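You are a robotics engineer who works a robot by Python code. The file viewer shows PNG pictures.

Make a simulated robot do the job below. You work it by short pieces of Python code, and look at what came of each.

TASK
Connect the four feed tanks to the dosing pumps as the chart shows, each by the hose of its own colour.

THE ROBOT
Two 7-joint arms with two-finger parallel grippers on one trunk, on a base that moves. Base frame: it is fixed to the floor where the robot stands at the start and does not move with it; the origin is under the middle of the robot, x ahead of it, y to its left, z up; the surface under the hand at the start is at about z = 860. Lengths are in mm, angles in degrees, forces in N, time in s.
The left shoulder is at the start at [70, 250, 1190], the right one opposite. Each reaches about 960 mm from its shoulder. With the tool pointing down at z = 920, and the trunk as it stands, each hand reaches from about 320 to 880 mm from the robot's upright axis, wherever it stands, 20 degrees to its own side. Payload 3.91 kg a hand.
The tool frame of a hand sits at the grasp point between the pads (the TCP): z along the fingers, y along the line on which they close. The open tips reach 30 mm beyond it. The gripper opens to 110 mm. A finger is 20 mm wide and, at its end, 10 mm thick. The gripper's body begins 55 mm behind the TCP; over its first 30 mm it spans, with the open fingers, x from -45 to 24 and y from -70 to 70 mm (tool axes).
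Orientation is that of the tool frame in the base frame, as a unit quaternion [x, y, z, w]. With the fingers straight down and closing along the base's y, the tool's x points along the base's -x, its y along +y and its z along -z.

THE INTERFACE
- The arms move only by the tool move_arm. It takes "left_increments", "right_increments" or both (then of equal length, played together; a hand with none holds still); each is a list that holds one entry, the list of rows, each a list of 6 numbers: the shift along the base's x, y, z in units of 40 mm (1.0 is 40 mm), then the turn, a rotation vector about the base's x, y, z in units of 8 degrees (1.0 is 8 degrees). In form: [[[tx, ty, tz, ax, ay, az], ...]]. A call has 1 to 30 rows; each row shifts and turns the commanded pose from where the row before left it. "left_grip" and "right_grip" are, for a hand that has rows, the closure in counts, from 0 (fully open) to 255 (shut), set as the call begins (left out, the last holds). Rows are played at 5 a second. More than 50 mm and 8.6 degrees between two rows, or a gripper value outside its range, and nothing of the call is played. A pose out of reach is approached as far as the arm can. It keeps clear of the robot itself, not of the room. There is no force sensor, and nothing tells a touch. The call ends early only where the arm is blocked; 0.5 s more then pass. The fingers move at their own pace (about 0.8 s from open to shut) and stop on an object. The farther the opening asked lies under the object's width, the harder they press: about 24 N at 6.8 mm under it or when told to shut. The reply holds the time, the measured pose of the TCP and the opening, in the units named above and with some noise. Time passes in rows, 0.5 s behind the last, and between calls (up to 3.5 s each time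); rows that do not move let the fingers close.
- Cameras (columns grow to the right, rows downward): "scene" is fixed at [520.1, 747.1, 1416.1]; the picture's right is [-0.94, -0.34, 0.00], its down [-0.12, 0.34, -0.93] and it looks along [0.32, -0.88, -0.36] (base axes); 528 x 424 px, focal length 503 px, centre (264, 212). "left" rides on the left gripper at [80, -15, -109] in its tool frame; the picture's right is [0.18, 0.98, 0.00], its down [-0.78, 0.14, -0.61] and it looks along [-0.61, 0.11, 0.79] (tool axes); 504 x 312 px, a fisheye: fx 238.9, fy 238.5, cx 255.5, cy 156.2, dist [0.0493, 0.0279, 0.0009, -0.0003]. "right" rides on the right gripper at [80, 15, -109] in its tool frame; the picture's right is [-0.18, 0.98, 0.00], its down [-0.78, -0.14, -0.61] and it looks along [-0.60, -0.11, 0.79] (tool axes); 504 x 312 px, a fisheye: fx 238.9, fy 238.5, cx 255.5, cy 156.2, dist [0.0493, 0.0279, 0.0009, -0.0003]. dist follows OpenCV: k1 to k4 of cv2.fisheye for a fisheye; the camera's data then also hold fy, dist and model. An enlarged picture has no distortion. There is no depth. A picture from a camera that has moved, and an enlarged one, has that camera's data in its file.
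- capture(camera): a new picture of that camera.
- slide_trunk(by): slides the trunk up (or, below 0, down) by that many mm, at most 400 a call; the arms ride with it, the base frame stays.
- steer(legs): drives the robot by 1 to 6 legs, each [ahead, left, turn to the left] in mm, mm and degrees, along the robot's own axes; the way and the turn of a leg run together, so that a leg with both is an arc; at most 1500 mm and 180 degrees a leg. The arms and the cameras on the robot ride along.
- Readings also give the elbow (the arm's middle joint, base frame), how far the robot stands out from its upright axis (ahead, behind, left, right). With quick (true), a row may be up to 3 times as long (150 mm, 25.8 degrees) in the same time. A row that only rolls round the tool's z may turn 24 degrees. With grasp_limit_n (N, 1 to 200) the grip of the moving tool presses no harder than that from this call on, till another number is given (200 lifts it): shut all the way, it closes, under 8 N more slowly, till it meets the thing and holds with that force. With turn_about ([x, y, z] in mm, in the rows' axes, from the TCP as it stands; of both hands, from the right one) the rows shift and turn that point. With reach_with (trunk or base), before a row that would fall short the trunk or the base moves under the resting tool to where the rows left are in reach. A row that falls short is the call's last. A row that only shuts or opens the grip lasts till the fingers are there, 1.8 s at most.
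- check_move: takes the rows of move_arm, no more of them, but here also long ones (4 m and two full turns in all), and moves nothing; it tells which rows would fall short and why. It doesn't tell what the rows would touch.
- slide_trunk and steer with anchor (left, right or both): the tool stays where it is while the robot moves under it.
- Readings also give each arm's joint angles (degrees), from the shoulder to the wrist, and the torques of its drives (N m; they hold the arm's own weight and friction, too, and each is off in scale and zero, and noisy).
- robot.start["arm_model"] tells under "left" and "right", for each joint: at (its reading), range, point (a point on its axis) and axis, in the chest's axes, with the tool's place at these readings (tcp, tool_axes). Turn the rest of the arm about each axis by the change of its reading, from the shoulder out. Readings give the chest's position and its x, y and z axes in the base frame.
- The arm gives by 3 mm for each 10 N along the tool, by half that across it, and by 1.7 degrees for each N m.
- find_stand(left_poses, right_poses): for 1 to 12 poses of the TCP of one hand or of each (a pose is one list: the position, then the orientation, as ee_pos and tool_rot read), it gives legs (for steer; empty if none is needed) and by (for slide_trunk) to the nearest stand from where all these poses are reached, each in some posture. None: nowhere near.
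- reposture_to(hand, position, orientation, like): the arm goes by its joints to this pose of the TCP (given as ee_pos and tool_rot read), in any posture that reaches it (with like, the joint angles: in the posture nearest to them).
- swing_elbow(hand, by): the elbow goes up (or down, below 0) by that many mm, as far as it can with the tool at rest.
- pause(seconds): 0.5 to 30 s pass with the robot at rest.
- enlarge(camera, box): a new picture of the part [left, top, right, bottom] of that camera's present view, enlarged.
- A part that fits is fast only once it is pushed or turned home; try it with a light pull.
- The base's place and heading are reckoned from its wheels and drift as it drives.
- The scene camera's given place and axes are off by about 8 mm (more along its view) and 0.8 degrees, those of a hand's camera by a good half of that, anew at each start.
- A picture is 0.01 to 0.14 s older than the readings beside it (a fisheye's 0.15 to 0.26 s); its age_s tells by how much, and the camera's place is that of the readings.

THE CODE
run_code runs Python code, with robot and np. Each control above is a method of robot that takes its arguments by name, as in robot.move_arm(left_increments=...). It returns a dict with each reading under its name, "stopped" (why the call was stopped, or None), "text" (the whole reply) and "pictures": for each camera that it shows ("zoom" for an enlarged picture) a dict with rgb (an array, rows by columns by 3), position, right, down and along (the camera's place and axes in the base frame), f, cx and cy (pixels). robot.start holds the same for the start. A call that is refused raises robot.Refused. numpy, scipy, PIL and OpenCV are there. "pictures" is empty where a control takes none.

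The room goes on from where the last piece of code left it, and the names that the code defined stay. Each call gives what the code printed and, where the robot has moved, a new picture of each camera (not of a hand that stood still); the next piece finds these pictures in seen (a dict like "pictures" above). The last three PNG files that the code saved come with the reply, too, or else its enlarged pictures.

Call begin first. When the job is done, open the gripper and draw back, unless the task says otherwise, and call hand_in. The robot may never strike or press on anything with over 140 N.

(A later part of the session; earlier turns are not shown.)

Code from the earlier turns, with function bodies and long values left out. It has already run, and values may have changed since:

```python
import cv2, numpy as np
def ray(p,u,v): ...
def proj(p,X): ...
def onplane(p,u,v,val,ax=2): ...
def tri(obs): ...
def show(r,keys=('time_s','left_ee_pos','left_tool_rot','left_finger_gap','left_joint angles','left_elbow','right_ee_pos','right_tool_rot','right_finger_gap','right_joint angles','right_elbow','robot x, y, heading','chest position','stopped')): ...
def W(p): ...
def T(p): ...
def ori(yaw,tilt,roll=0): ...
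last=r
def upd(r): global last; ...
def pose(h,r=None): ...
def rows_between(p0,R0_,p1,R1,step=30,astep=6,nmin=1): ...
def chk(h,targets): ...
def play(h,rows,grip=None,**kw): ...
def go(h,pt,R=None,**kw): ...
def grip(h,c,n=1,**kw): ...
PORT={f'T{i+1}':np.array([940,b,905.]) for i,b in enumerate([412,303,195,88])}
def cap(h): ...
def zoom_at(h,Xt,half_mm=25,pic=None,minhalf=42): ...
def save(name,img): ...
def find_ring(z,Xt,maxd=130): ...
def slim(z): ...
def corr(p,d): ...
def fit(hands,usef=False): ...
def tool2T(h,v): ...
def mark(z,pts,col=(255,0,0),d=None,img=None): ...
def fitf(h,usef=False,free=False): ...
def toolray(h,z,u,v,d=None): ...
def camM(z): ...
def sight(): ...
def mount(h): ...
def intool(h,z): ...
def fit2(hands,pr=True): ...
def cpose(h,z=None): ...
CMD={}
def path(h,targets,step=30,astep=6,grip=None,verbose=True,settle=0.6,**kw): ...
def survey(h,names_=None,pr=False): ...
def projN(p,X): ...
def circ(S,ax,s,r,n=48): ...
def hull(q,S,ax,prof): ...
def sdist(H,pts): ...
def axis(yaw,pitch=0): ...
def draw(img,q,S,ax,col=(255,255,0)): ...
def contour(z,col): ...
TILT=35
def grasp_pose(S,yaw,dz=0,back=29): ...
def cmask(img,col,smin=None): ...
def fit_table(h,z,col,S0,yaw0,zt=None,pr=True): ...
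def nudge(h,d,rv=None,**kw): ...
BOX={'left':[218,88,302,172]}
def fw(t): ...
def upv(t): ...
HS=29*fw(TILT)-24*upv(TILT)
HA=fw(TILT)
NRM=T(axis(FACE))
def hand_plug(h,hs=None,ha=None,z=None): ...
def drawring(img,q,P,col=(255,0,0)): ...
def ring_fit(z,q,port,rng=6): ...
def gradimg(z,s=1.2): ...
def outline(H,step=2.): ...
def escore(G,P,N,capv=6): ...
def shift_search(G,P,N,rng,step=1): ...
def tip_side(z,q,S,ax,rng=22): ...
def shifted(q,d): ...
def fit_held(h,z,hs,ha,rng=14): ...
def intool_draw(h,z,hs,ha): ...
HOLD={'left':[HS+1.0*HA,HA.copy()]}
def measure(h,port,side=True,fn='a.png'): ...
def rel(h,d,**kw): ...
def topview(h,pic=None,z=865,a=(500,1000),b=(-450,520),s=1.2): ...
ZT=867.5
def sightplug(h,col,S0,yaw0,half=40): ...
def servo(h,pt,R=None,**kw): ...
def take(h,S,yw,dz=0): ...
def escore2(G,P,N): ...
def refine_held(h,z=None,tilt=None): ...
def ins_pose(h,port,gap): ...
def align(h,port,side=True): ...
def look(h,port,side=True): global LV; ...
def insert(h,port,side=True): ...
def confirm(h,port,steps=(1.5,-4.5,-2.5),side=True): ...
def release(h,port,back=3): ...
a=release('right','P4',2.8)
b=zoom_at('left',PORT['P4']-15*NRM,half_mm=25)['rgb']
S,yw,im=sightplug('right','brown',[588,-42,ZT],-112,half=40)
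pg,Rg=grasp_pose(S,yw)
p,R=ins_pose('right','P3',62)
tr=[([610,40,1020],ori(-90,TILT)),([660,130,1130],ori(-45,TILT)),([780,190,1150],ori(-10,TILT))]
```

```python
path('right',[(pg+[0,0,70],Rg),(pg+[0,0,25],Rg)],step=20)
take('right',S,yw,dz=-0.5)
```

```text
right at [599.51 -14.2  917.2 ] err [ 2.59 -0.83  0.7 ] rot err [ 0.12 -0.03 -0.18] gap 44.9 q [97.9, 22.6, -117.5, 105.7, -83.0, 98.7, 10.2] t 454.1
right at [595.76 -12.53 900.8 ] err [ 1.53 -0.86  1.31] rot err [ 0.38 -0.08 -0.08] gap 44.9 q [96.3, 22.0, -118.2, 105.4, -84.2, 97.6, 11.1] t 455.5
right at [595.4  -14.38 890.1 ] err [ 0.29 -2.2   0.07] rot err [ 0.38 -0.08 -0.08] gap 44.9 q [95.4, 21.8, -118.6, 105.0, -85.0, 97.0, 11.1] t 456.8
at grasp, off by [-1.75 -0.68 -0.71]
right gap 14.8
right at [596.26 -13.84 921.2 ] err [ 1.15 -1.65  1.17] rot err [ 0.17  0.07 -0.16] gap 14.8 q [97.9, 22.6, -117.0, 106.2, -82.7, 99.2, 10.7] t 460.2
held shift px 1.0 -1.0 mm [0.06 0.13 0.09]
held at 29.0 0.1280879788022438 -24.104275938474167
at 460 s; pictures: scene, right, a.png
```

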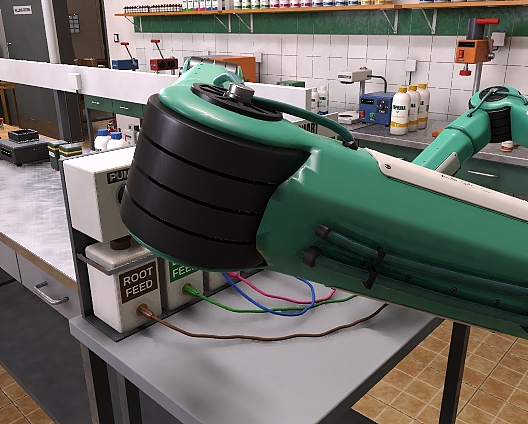

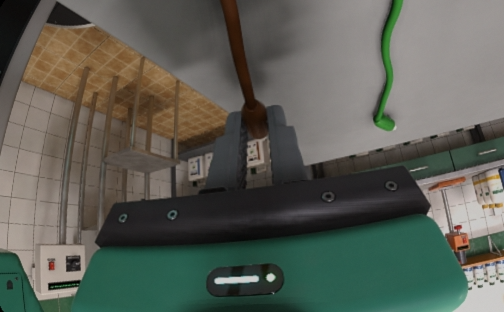

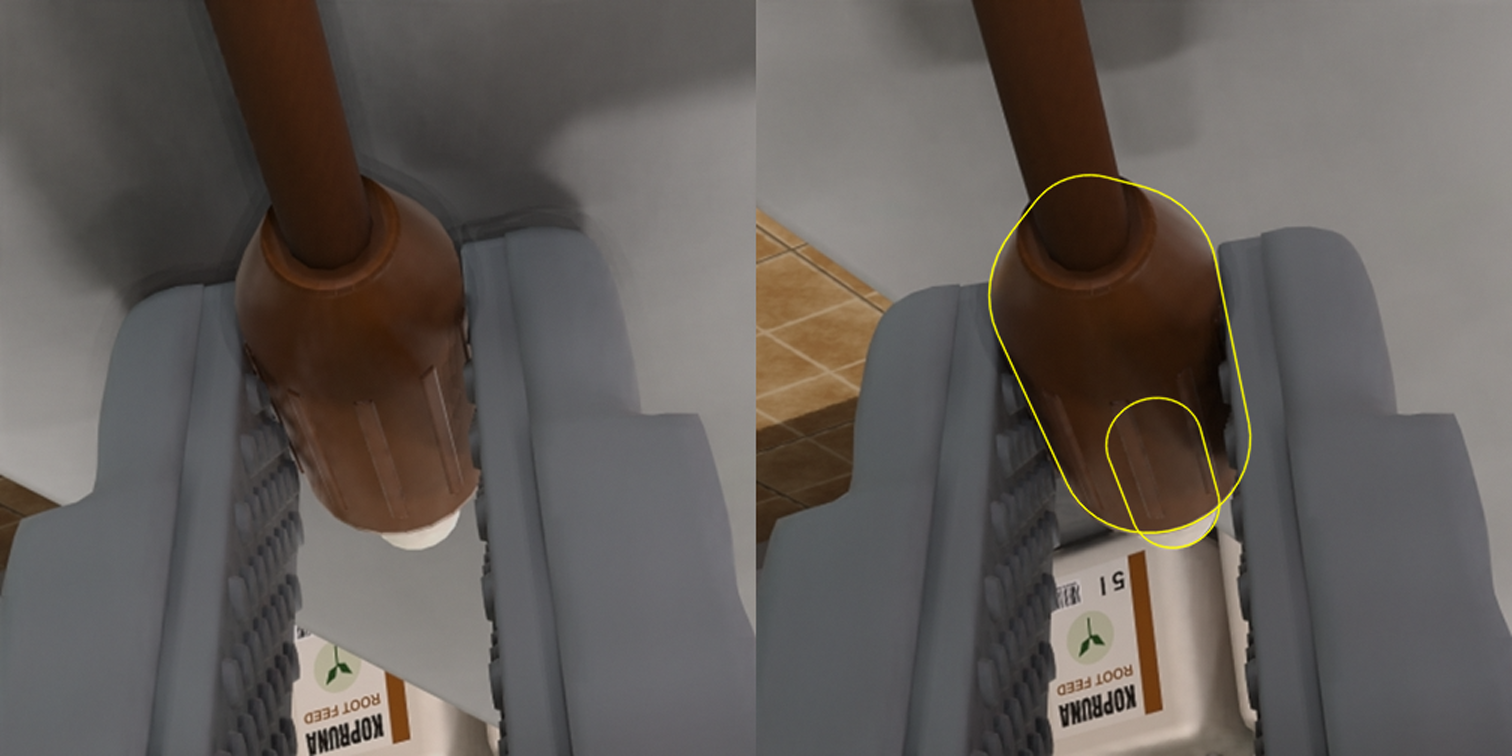

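```python
go('left',[810,470,1180],ori(-24,35))
path('right',tr,step=15,astep=5)
go('right',p+[0,0,4],R,step=15,astep=5)
HOLD['right'][0]=HS+1.2*HA
z1=robot.enlarge(camera='right',box=BOX['right'])['pictures']['zoom']; HOLD['right'][0]=fit_held('right',z1,*HOLD['right'])
save('b.png',cv2.resize(refine_held('right'),None,fx=1.5,fy=1.5,interpolation=cv2.INTER_CUBIC))
p2,R2=ins_pose('right','P3',50); go('right',p2+[0,0,2],R2)
m=measure('right','P3')
```

```text
left at [ 812.56  472.16 1181.7 ] err [2.56 2.16 1.7 ] rot err [-0.49  0.1   0.06] gap 0.0 q [121.0, 56.2, -111.1, 94.5, -80.6, 59.3, -166.1] t 462.6
right at [ 781.97  190.49 1148.6 ] err [ 1.97  0.49 -1.4 ] rot err [-0.07 -0.07 -0.41] gap 14.8 q [115.4, 7.8, -105.5, 87.4, -99.7, 78.7, -89.1] t 469.4
right at [ 860.8   201.68 1116.3 ] err [3.02 1.89 0.63] rot err [-0.07  0.55 -0.15] gap 14.8 q [108.7, 5.1, -106.1, 73.3, -101.6, 69.5, -106.5] t 471.9
held shift px -2.0 -3.0 mm [ 0.24 -0.19  0.34]
refine [ 0.14 -0.2  -0.81  0.52] -> held fwd 30.2 side -0.29 up -24.5 yaw -0.8 pitch 0.5
right at [ 873.6  200.7 1114.8] err [2.68 1.19 0.81] rot err [-0.08  0.36 -0.19] gap 14.8 q [107.8, 4.4, -105.8, 70.1, -100.6, 69.0, -109.6] t 473.1
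own view: tip - port (in, left, up) [-32.03   0.6    2.51] n 385 axis [ 1.   -0.03 -0.01]
both views: [-32.42   0.62   2.74] resid px [array([0. , 0.5]), array([ 0. , -0.2])] n 176
at 473 s; pictures: scene, right, left, b.png, a.png
```

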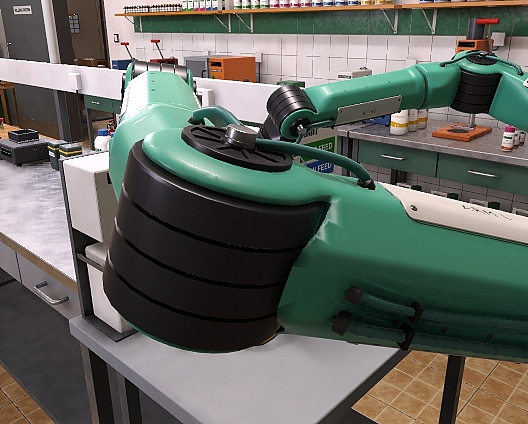

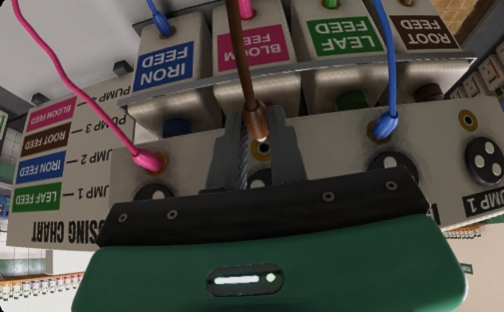

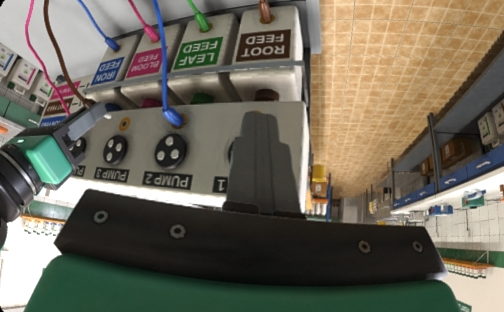

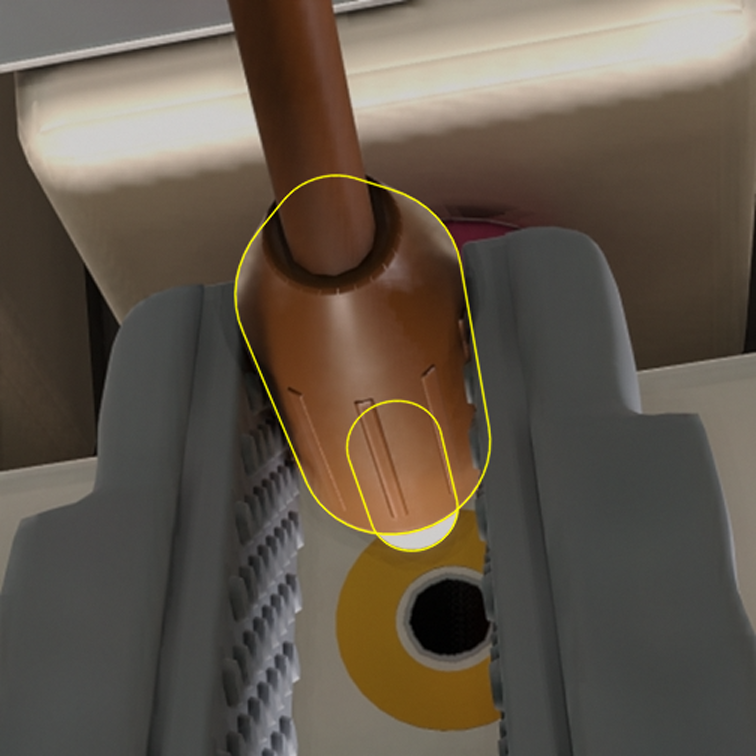

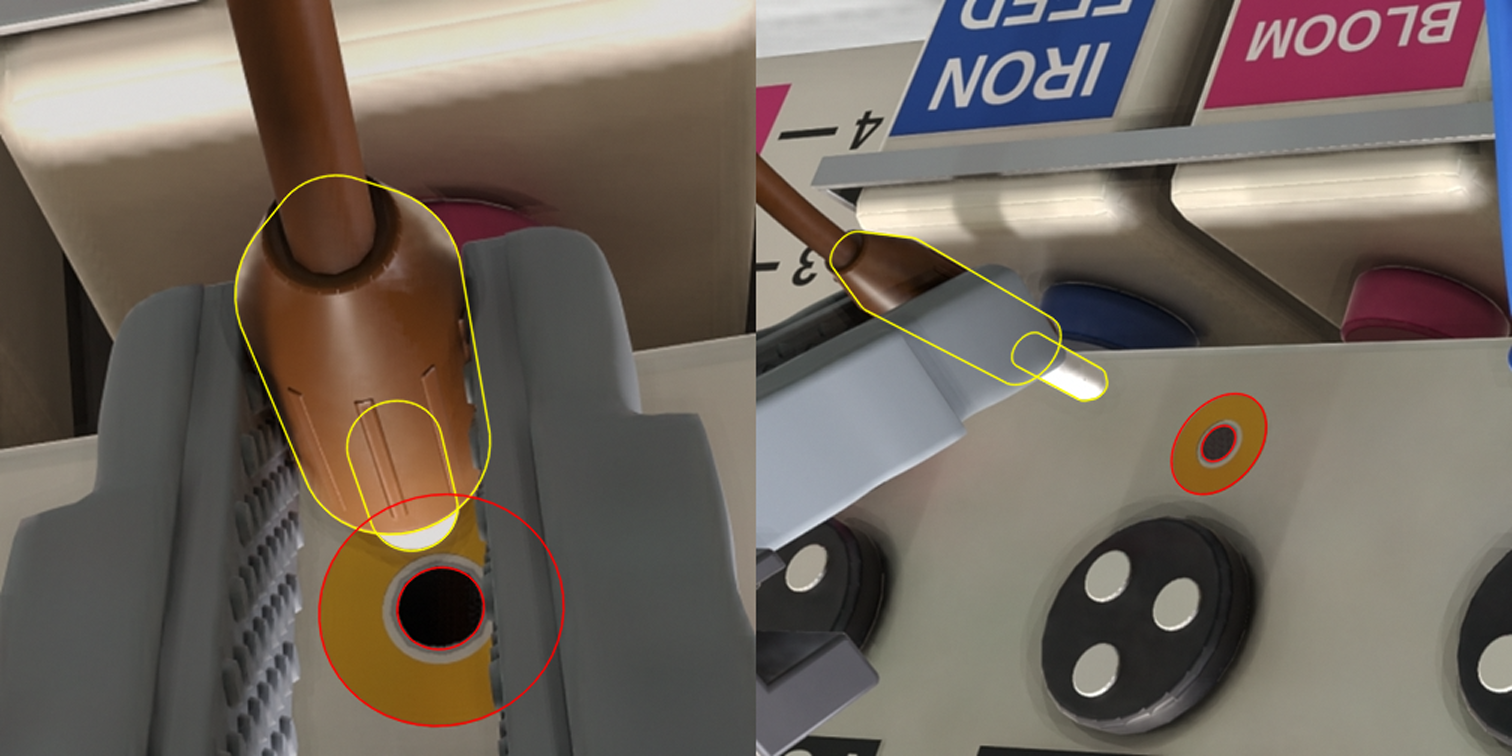

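```python
insert('right','P3')
```

```text
own view: tip - port (in, left, up) [-32.03   0.6    2.51] n 385 axis [ 1.   -0.03 -0.01]
both views: [-32.42   0.62   2.74] resid px [array([0. , 0.4]), array([ 0. , -0.2])] n 178
own view: tip - port (in, left, up) [-8.16 -0.78  0.86] n 288 axis [ 1.   -0.02 -0.01]
both views: [-9.09 -0.73  1.4 ] resid px [array([0.1, 1.1]), array([ 0. , -0.4])] n 201
own view: tip - port (in, left, up) [-3.17 -1.03 -0.7 ] n 286 axis [ 1.   -0.02 -0.01]
both views: [-3.03 -1.04 -0.62] resid px [array([0.1, 1. ]), array([ 0. , -0.4])] n 228
own view: tip - port (in, left, up) [-4.48 -0.47  0.37] n 286 axis [ 1.   -0.02 -0.01]
both views: [-4.07 -0.5   0.32] resid px [array([0.1, 0.8]), array([ 0. , -0.3])] n 230
right at [ 910.7  199.2 1111.2] err [ 1.68 -0.51  1.08] rot err [-0.17  0.24 -0.22] gap 14.8 q [105.5, 1.5, -105.5, 60.3, -99.7, 67.6, -116.2] t 479.4
  own: in,left,up [ 4.79 -0.26 -0.37] n 256 tq [34.64, 1.14, 8.14, -2.23, -0.45, -0.6, -0.06] gap 14.8
right at [ 918.96  198.62 1112.1 ] err [-1.06 -0.83  1.98] rot err [-0.39  1.01 -0.38] gap 14.8 q [104.8, 0.2, -105.1, 56.6, -98.7, 67.9, -118.8] t 481.5
  own: in,left,up [13.8   0.04 -0.89] n 235 tq [38.31, 1.42, 8.02, -4.09, -2.08, -2.67, -0.15] gap 14.8
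right at [ 920.87  198.39 1112.8 ] err [-2.15 -0.99  2.68] rot err [-0.34  0.91 -0.48] gap 14.8 q [104.5, -0.2, -105.1, 55.6, -98.7, 67.7, -119.4] t 482.9
  own: in,left,up [16.19 -0.19 -0.4 ] n 232 tq [38.1, 1.43, 7.95, -3.43, -1.79, -2.54, -0.11] gap 14.8
at 483 s; pictures: scene, right, b.png, a.png
```

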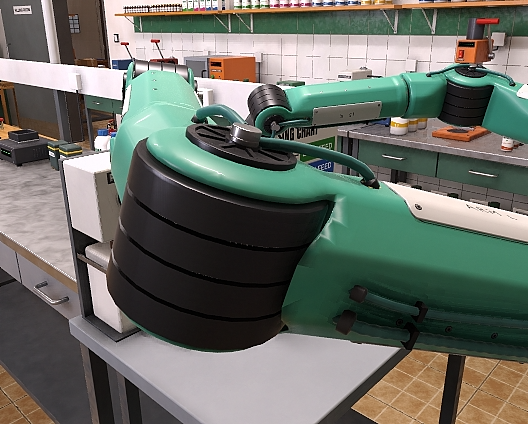

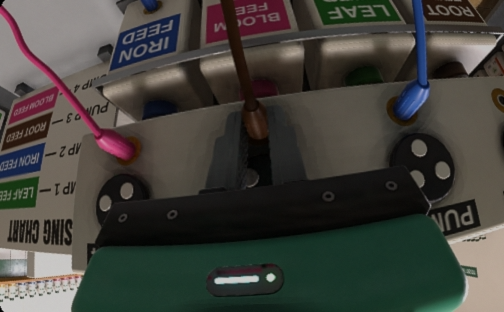

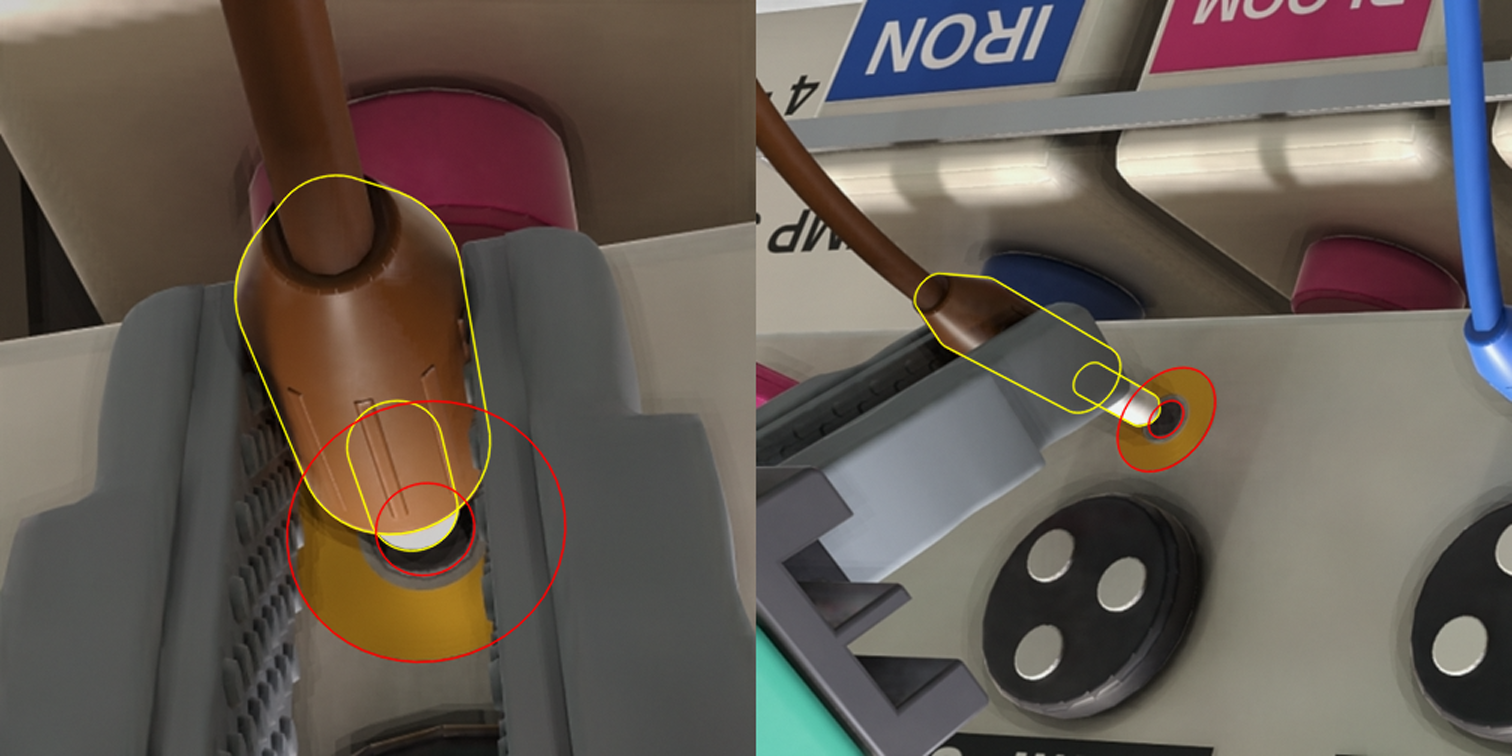

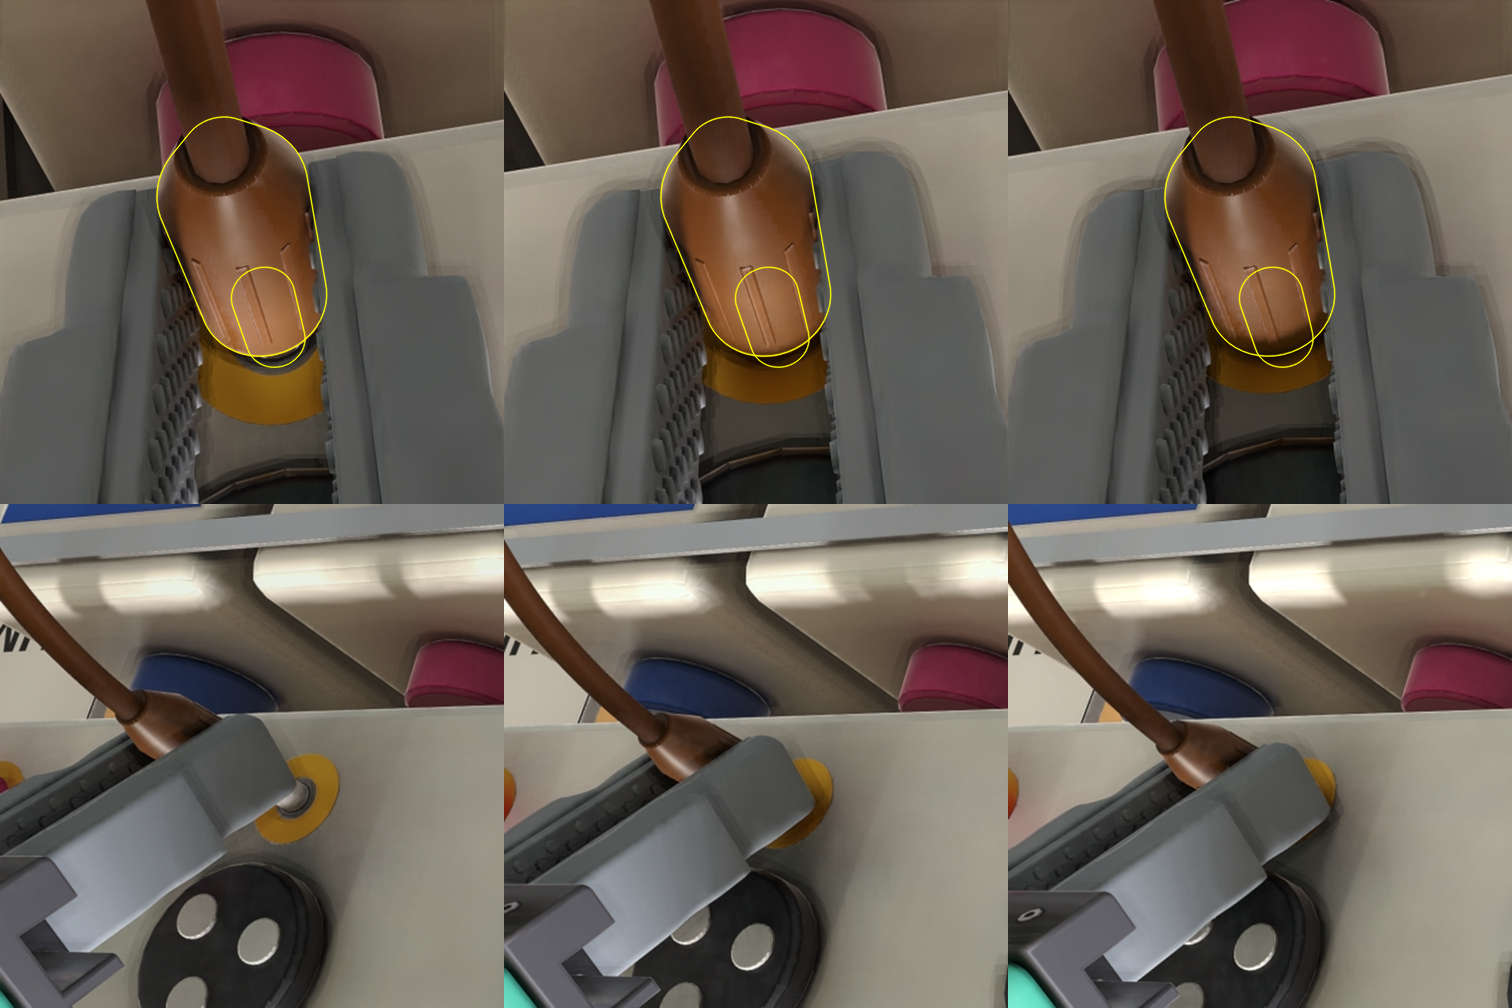

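```python
confirm('right','P3',steps=(1.4,-4.7,-3))
```

```text
right at [ 920.87  198.39 1112.9 ] err [-3.55 -0.95  2.78] rot err [-0.37  0.9  -0.37] gap 14.8 q [104.5, -0.3, -105.0, 55.2, -98.5, 67.8, -119.7] t 483.8
  own: in,left,up [16.69 -0.23 -0.63] n 229 tq [38.44, 1.49, 8.37, -4.29, -2.26, -3.21, -0.1] gap 14.8
right at [ 920.65  198.41 1112.5 ] err [ 0.93 -1.04  2.38] rot err [-0.36  0.43 -0.51] gap 14.8 q [104.8, 0.1, -105.2, 56.5, -99.2, 67.5, -118.5] t 485.2
  own: in,left,up [17.75 -0.24 -0.92] n 219 tq [36.8, 0.61, 8.5, -1.36, -0.52, -1.53, -0.09] gap 14.8
right at [ 921.73  198.93 1111.9 ] err [ 5.01 -0.59  1.78] rot err [-0.11 -0.12 -0.22] gap 14.8 q [105.0, 0.6, -105.4, 57.8, -99.8, 67.1, -117.6] t 486.5
  own: in,left,up [17.76 -0.36 -0.91] n 226 tq [34.06, -0.49, 8.43, 0.59, 0.98, 0.16, -0.07] gap 14.8
at 486 s; pictures: scene, a.png
```

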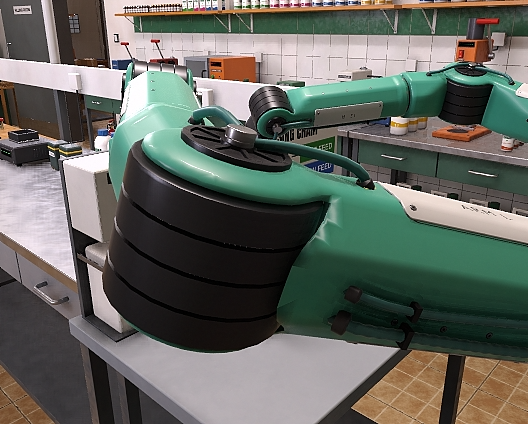

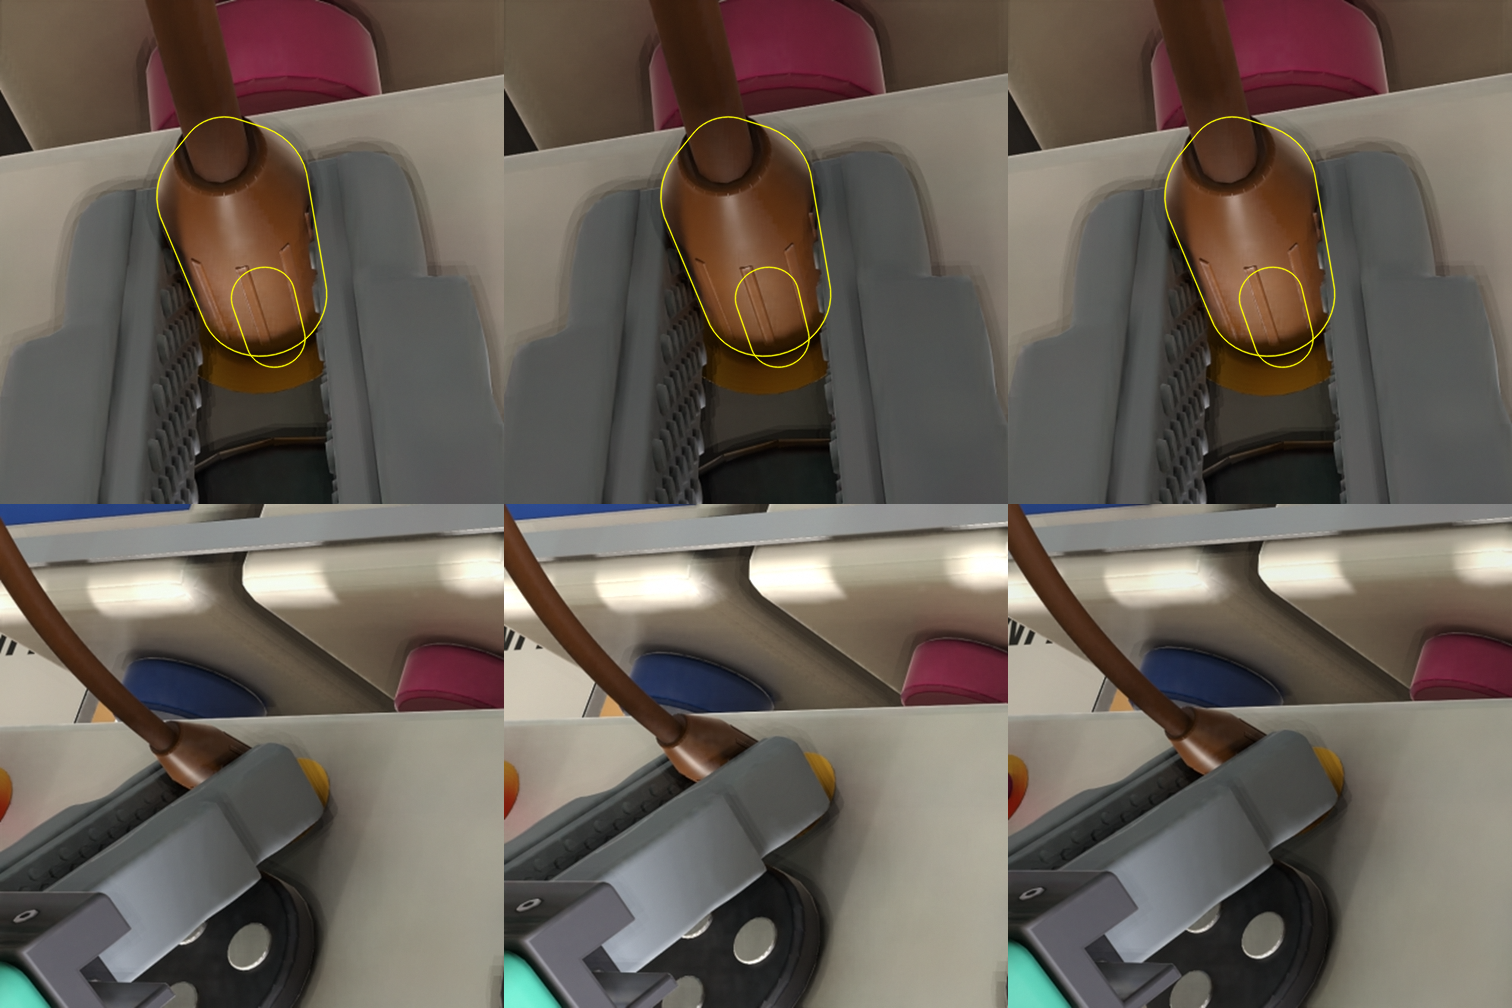

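```python
a=release('right','P3',2.8); b=zoom_at('left',PORT['P3']-15*NRM,half_mm=25)['rgb']
go('right',[660,60,1200],ori(8,0),grip=255)
save('b.png',np.hstack([a,b])); save('a.png',topview('right'))
save('c.png',zoom_at('right',[790,230,900],half_mm=220)['rgb'])
```

```text
right gap 38.5
right at [ 837.17  202.68 1183.4 ] err [2.63 1.22 1.28] rot err [-0.32  0.43 -0.26] gap 38.5 q [113.7, 6.1, -102.2, 75.0, -97.1, 75.0, -108.6] t 494.5
right at [ 664.08   57.83 1201.1 ] err [ 4.08 -2.17  1.1 ] rot err [-0.31  0.28 -0.21] gap 0.0 q [116.3, 28.8, -94.5, 98.0, -66.1, 95.2, -118.7] t 497.2
at 497 s; pictures: scene, right, b.png, a.png, c.png
```

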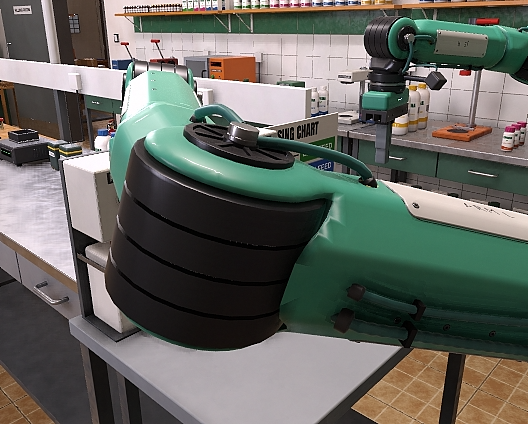

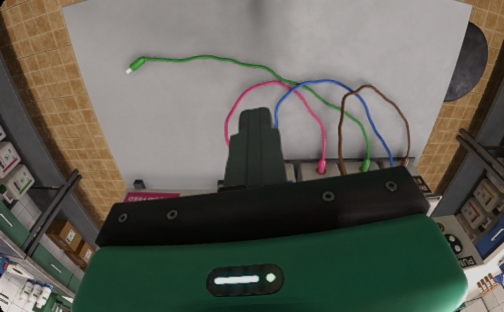

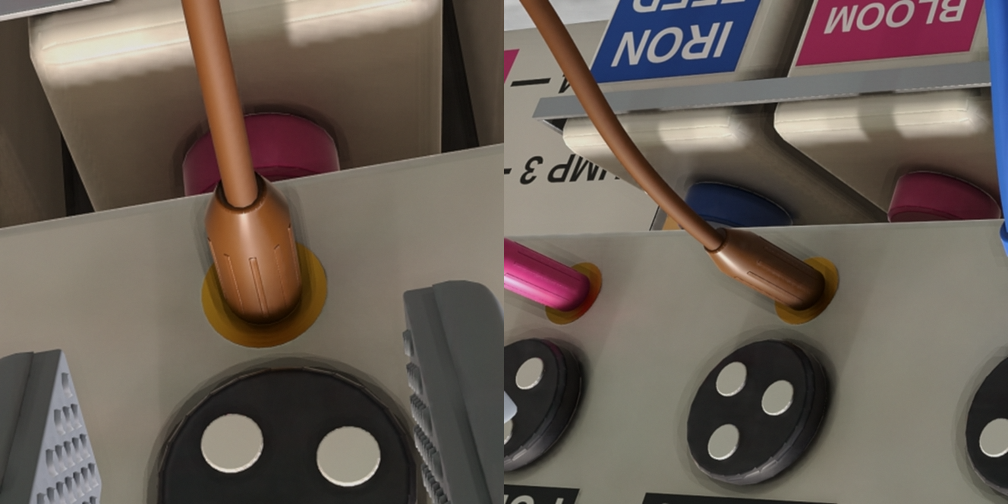

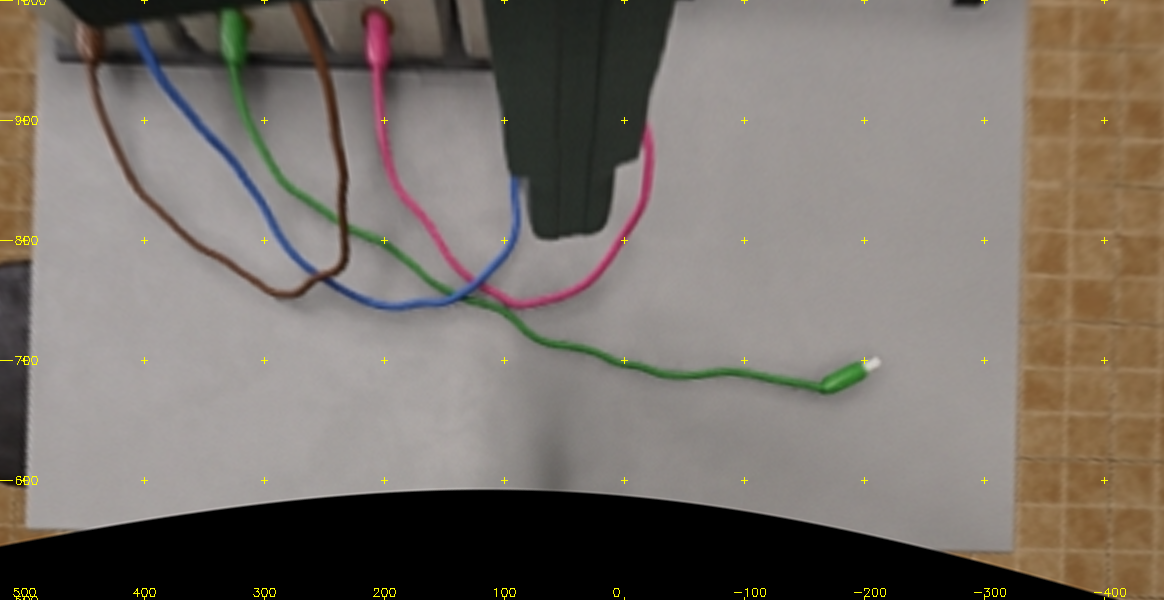

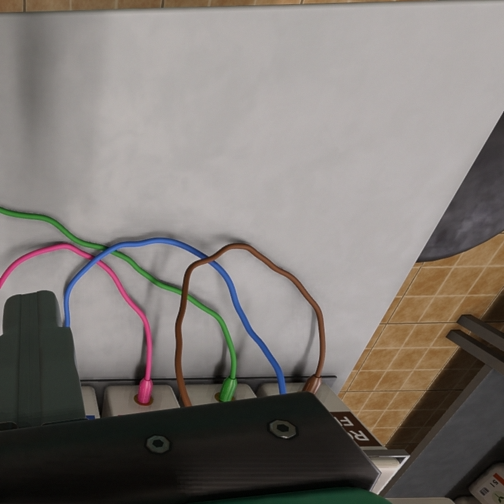

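```python
go('right',[690,-190,1010],ori(-10,0),grip=150)
S,yw,im=sightplug('right','green',[693,-198,ZT],-62,half=40); save('b.png',im)
pg,Rg=grasp_pose(S,yw)
go('right',[600,-450,1150],ori(0,10))
HOLD['left']=[HS.copy(),HA.copy()]
p,R=ins_pose('left','P1',62)
pre=[([700,300,1200],ori(-25,25)),([680,-50,1150],ori(-40,20))]
tr=[([620,-70,935],ori(-60,TILT)),([540,90,940],ori(-40,TILT)),([515,260,945],ori(-20,TILT)),([535,380,960],ori(0,TILT)),([590,410,1050],ori(0,TILT)),([690,430,1140],ori(0,TILT)),([800,425,1135],ori(0,TILT))]
print(chk('left',pre+[(pg+[0,0,70],Rg),(pg,Rg)]+tr+[(p,R),(p+70*NRM,R)]))
```

```text
right at [ 692.72 -192.   1010.5 ] err [ 2.72 -2.    0.5 ] rot err [-0.03  0.34 -0.1 ] gap 45.3 q [104.1, 57.8, -107.0, 103.2, -83.9, 83.7, -126.2] t 500.4
green shoulder [ 691.03 -192.4   867.5 ] yaw -64.1 n 399 mean -1.05 rms 1.04
right at [ 601.77 -452.61 1148.6 ] err [ 1.77 -2.61 -1.4 ] rot err [-0.21  0.4   0.05] gap 45.3 q [116.0, 87.3, -95.7, 98.3, -87.9, 100.4, -169.1] t 504.3
left hand would fall short: row 10, 11, 12 (row 10: joint 4 at its end (1 is at the shoulder); short by 32.0 mm and 4.0 degrees; another posture of the arm reaches the last pose; with reach_with the robot looks for a place from which the rows are in reach)
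at 504 s; pictures: scene, right, b.png
```

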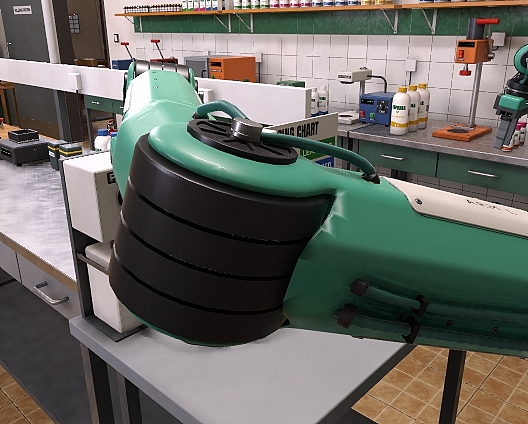

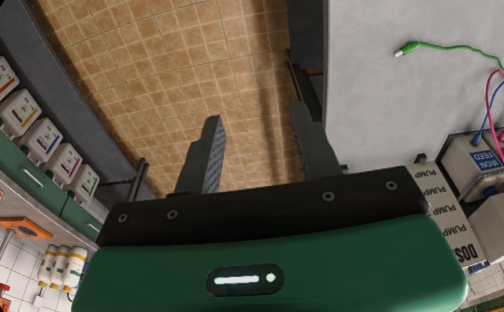

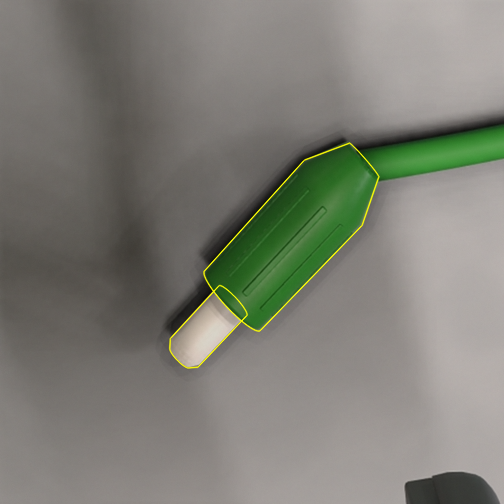

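```python
tr=[([630,-70,935],ori(-60,TILT)),([590,90,940],ori(-45,TILT)),([585,260,945],ori(-25,TILT)),([595,390,955],ori(-5,TILT)),([630,415,1050],ori(0,TILT)),([710,430,1140],ori(0,TILT)),([800,425,1135],ori(0,TILT))]
t=chk('left',pre+[(pg+[0,0,70],Rg),(pg,Rg)]+tr+[(p,R),(p+70*NRM,R)]); print(t)
if 'every row' in t:
    path('left',pre,grip=150)
    go('left',[690,-160,1000],ori(-30,0))
    S2,y2,im=sightplug('left','green',S,yw,half=40); save('b.png',im)
    pg,Rg=grasp_pose(S2,y2)
    path('left',[(pg+[0,0,70],Rg),(pg+[0,0,25],Rg)],step=20)
```

```text
every row is in reach
left at [ 681.1   -49.29 1148.9 ] err [ 1.1   0.71 -1.1 ] rot err [-0.29 -0.22  0.2 ] gap 44.8 q [118.3, -3.2, -102.8, 81.5, -73.7, 66.0, -136.3] t 509.9
!! not reached [ 688.68 -137.96 1030.6 ] [ 690. -160. 1000.] None
Traceback (most recent call last):
  File "code83", line 6, in <module>
    go('left',[690,-160,1000],ori(-30,0))
    ~~^^^^^^^^^^^^^^^^^^^^^^^^^^^^^^^^^^^
  File "code6", line 20, in go
    def go(h,pt,R=None,**kw): return path(h,[(pt,R)],**kw)
                                     ~~~~^^^^^^^^^^^^^^^^^
  File "code18", line 16, in path
    CMD.pop(h,None); print('!! not reached',T(p1),T(p),bad); raise RuntimeError('not reached')
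                                                             ^^^^^^^^^^^^^^^^^^^^^^^^^^^^^^^^^
RuntimeError: not reached
at 513 s; pictures: scene, left
```

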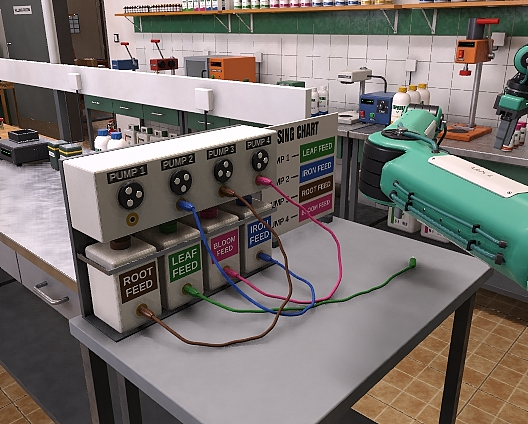

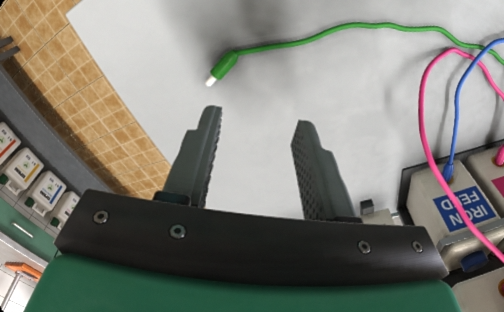

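```python
print(last['left_joint angles'])
CMD['left']=cpose('left')
S2,y2,im=sightplug('left','green',S,yw,half=40); save('b.png',im)
pg,Rg=grasp_pose(S2,y2)
t=chk('left',[([675,-110,1010],Rg),(pg+[0,0,60],Rg),(pg,Rg)]+tr+[(p,R),(p+70*NRM,R)]); print(t)
if 'every row' in t: path('left',[([675,-110,1010],Rg),(pg+[0,0,60],Rg),(pg+[0,0,25],Rg)],step=20)
```

```text
[94.3, -22.8, -90.4, 50.3, -88.1, 87.6, -138.5]
green shoulder [ 692.68 -190.12  867.5 ] yaw -63.7 n 372 mean -0.79 rms 1.03
every row is in reach
left at [ 681.74 -166.76  915.5 ] err [ 1.89 -2.65 -1.  ] rot err [-0.25  0.13  0.03] gap 44.8 q [80.2, -11.3, -96.8, 71.4, -112.6, 49.7, -153.4] t 517.0
at 517 s; pictures: scene, left, b.png
```

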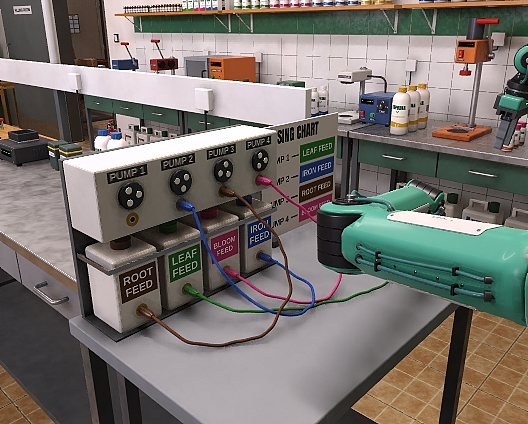

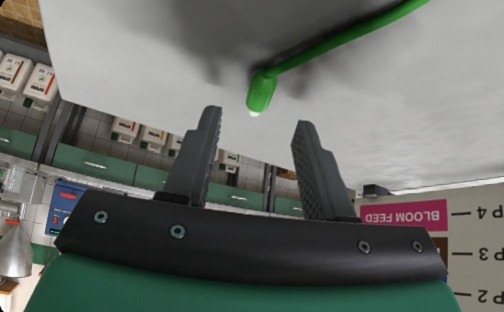

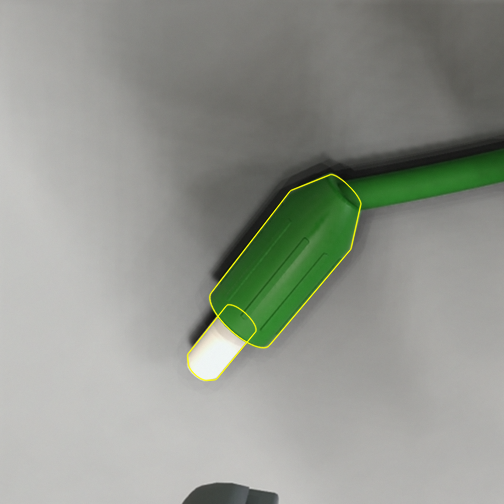

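```python
take('left',S2,y2,dz=-0.5)
if 13<last['left_finger_gap']<16:
    path('left',tr[:2],step=12,astep=4)
    save('b.png',robot.enlarge(camera='scene',box=[110,160,430,400])['pictures']['zoom']['rgb'])
```

```text
left at [ 678.17 -164.71  898.5 ] err [-0.22 -1.83 -1.81] rot err [-0.25  0.13  0.03] gap 44.8 q [79.0, -11.4, -97.9, 71.2, -113.9, 48.6, -152.7] t 518.7
left at [ 677.7  -166.28  892.8 ] err [-1.77 -3.06  0.36] rot err [-0.25  0.13  0.03] gap 44.8 q [78.4, -11.6, -98.3, 70.5, -114.1, 48.0, -153.0] t 520.0
at grasp, off by [-0.78 -1.07  1.77]
left at [ 678.09 -165.06  890.8 ] err [-1.38 -1.84 -0.23] rot err [-0.2  -0.04  0.01] gap 44.8 q [78.3, -11.5, -98.4, 70.6, -114.4, 47.8, -152.9] t 521.2
left gap 14.6
left at [ 680.39 -162.68  921.3 ] err [0.91 0.54 0.27] rot err [-0.2  -0.04  0.01] gap 14.6 q [81.0, -10.9, -96.8, 72.3, -112.4, 50.0, -152.9] t 524.4
held shift px 0.0 13.0 mm [-0.83  0.15 -1.19]
held at 29.0 0.14654066683017217 -22.548141630935614
left at [587.72  87.11 939.7 ] err [-2.28 -2.89 -0.3 ] rot err [-0.15  0.35  0.27] gap 14.6 q [83.0, 22.4, -98.9, 122.9, -133.4, 66.4, -114.5] t 530.1
at 530 s; pictures: scene, left, a.png, b.png
```

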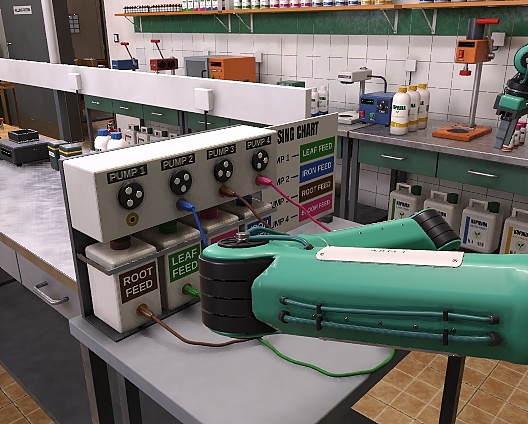

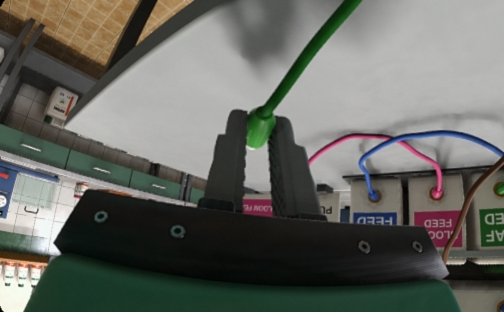

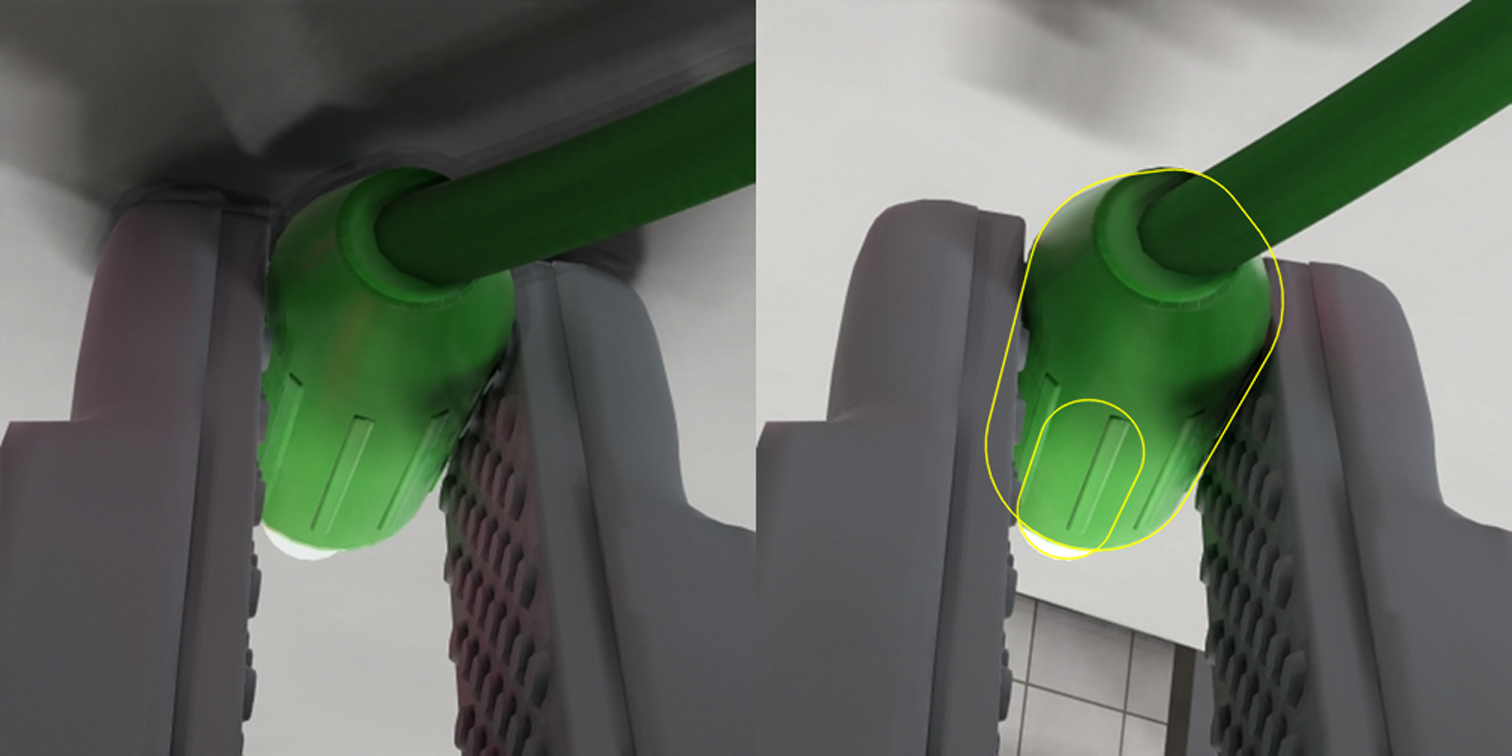

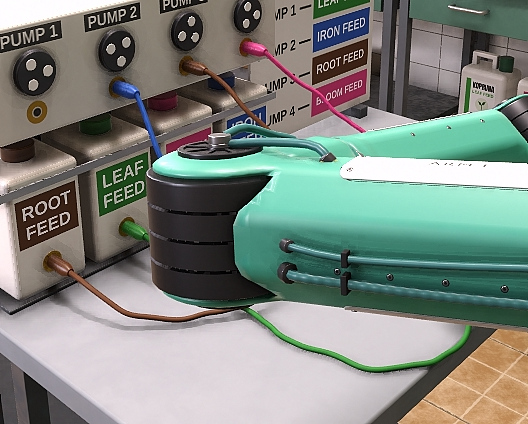

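```python
tr2=[([590,190,1030],ori(-30,TILT)),([625,330,1120],ori(-10,TILT)),([700,410,1150],ori(0,TILT))]
print(chk('left',tr2+[(p,R),(p+70*NRM,R)]))
path('left',tr2,step=14,astep=4)
go('right',[700,20,1210],ori(35,15),grip=255)
save('a.png',zoom_at('right',[800,330,960],half_mm=230)['rgb'])
```

```text
every row is in reach
left at [ 699.09  408.35 1149.8 ] err [-0.91 -1.65 -0.2 ] rot err [-0.03 -0.29  0.19] gap 14.6 q [101.8, 58.6, -84.2, 121.0, -108.0, 84.1, -116.9] t 538.7
right at [ 700.91   20.23 1208.9 ] err [ 0.91  0.23 -1.1 ] rot err [-0.16  0.13 -0.23] gap 0.1 q [113.9, 37.4, -90.4, 101.3, -76.2, 87.1, -149.6] t 543.7
at 544 s; pictures: scene, right, left, a.png
```

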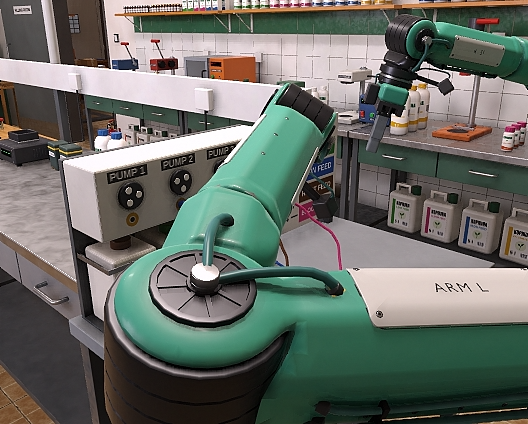

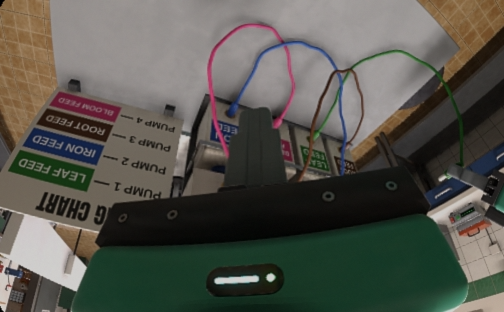

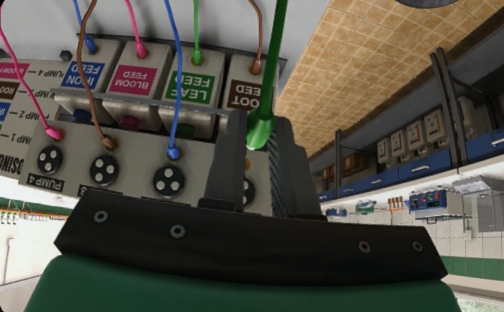

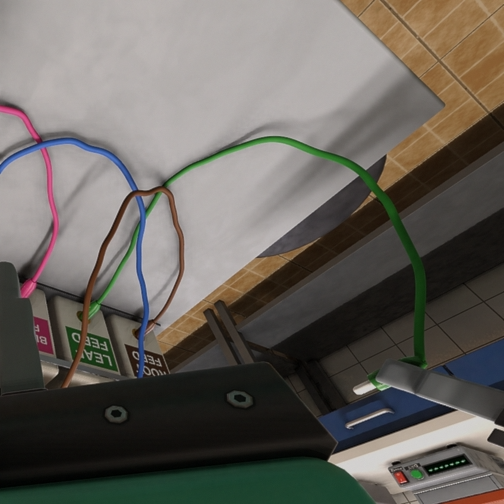

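```python
path('left',[([800,425,1135],ori(0,TILT)),(p+[0,0,4],R)],step=14,astep=4)
go('right',[820,160,1185],ori(45,35))
HOLD['left'][0]=HS+2.5*HA
z1=robot.enlarge(camera='left',box=BOX['left'])['pictures']['zoom']; HOLD['left'][0]=fit_held('left',z1,*HOLD['left'])
save('b.png',cv2.resize(refine_held('left'),None,fx=1.5,fy=1.5,interpolation=cv2.INTER_CUBIC))
p2,R2=ins_pose('left','P1',45); go('left',p2+[0,0,1],R2)
m=measure('left','P1')
```

```text
left at [ 867.77  418.48 1115.7 ] err [ 2.55 -2.44  0.27] rot err [ 0.03  0.02 -0.  ] gap 14.5 q [96.6, 45.7, -87.0, 90.5, -110.2, 72.4, -133.7] t 548.1
right at [ 821.89  159.32 1184.3 ] err [ 1.89 -0.68 -0.7 ] rot err [-0.27  0.32 -0.43] gap 0.1 q [104.3, 21.6, -88.1, 83.2, -88.8, 65.6, -160.4] t 550.8
held shift px -1.0 6.0 mm [-0.4  -0.04 -0.57]
refine [-0.   -0.01  0.05  0.07] -> held fwd 31.5 side -0.02 up -23.3 yaw 0.1 pitch 0.1
left at [ 881.71  419.54 1111.  ] err [ 1.97 -1.08 -0.77] rot err [-0.11 -0.07  0.13] gap 14.5 q [96.0, 44.3, -87.1, 87.7, -110.3, 71.4, -134.9] t 552.3
own view: tip - port (in, left, up) [-26.    -0.31  -0.26] n 303 axis [ 1.   -0.02  0.  ]
both views: [-26.32  -0.33  -0.1 ] resid px [array([0. , 0.4]), array([-0. , -0.1])] n 142
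at 552 s; pictures: scene, right, left, b.png, a.png
```

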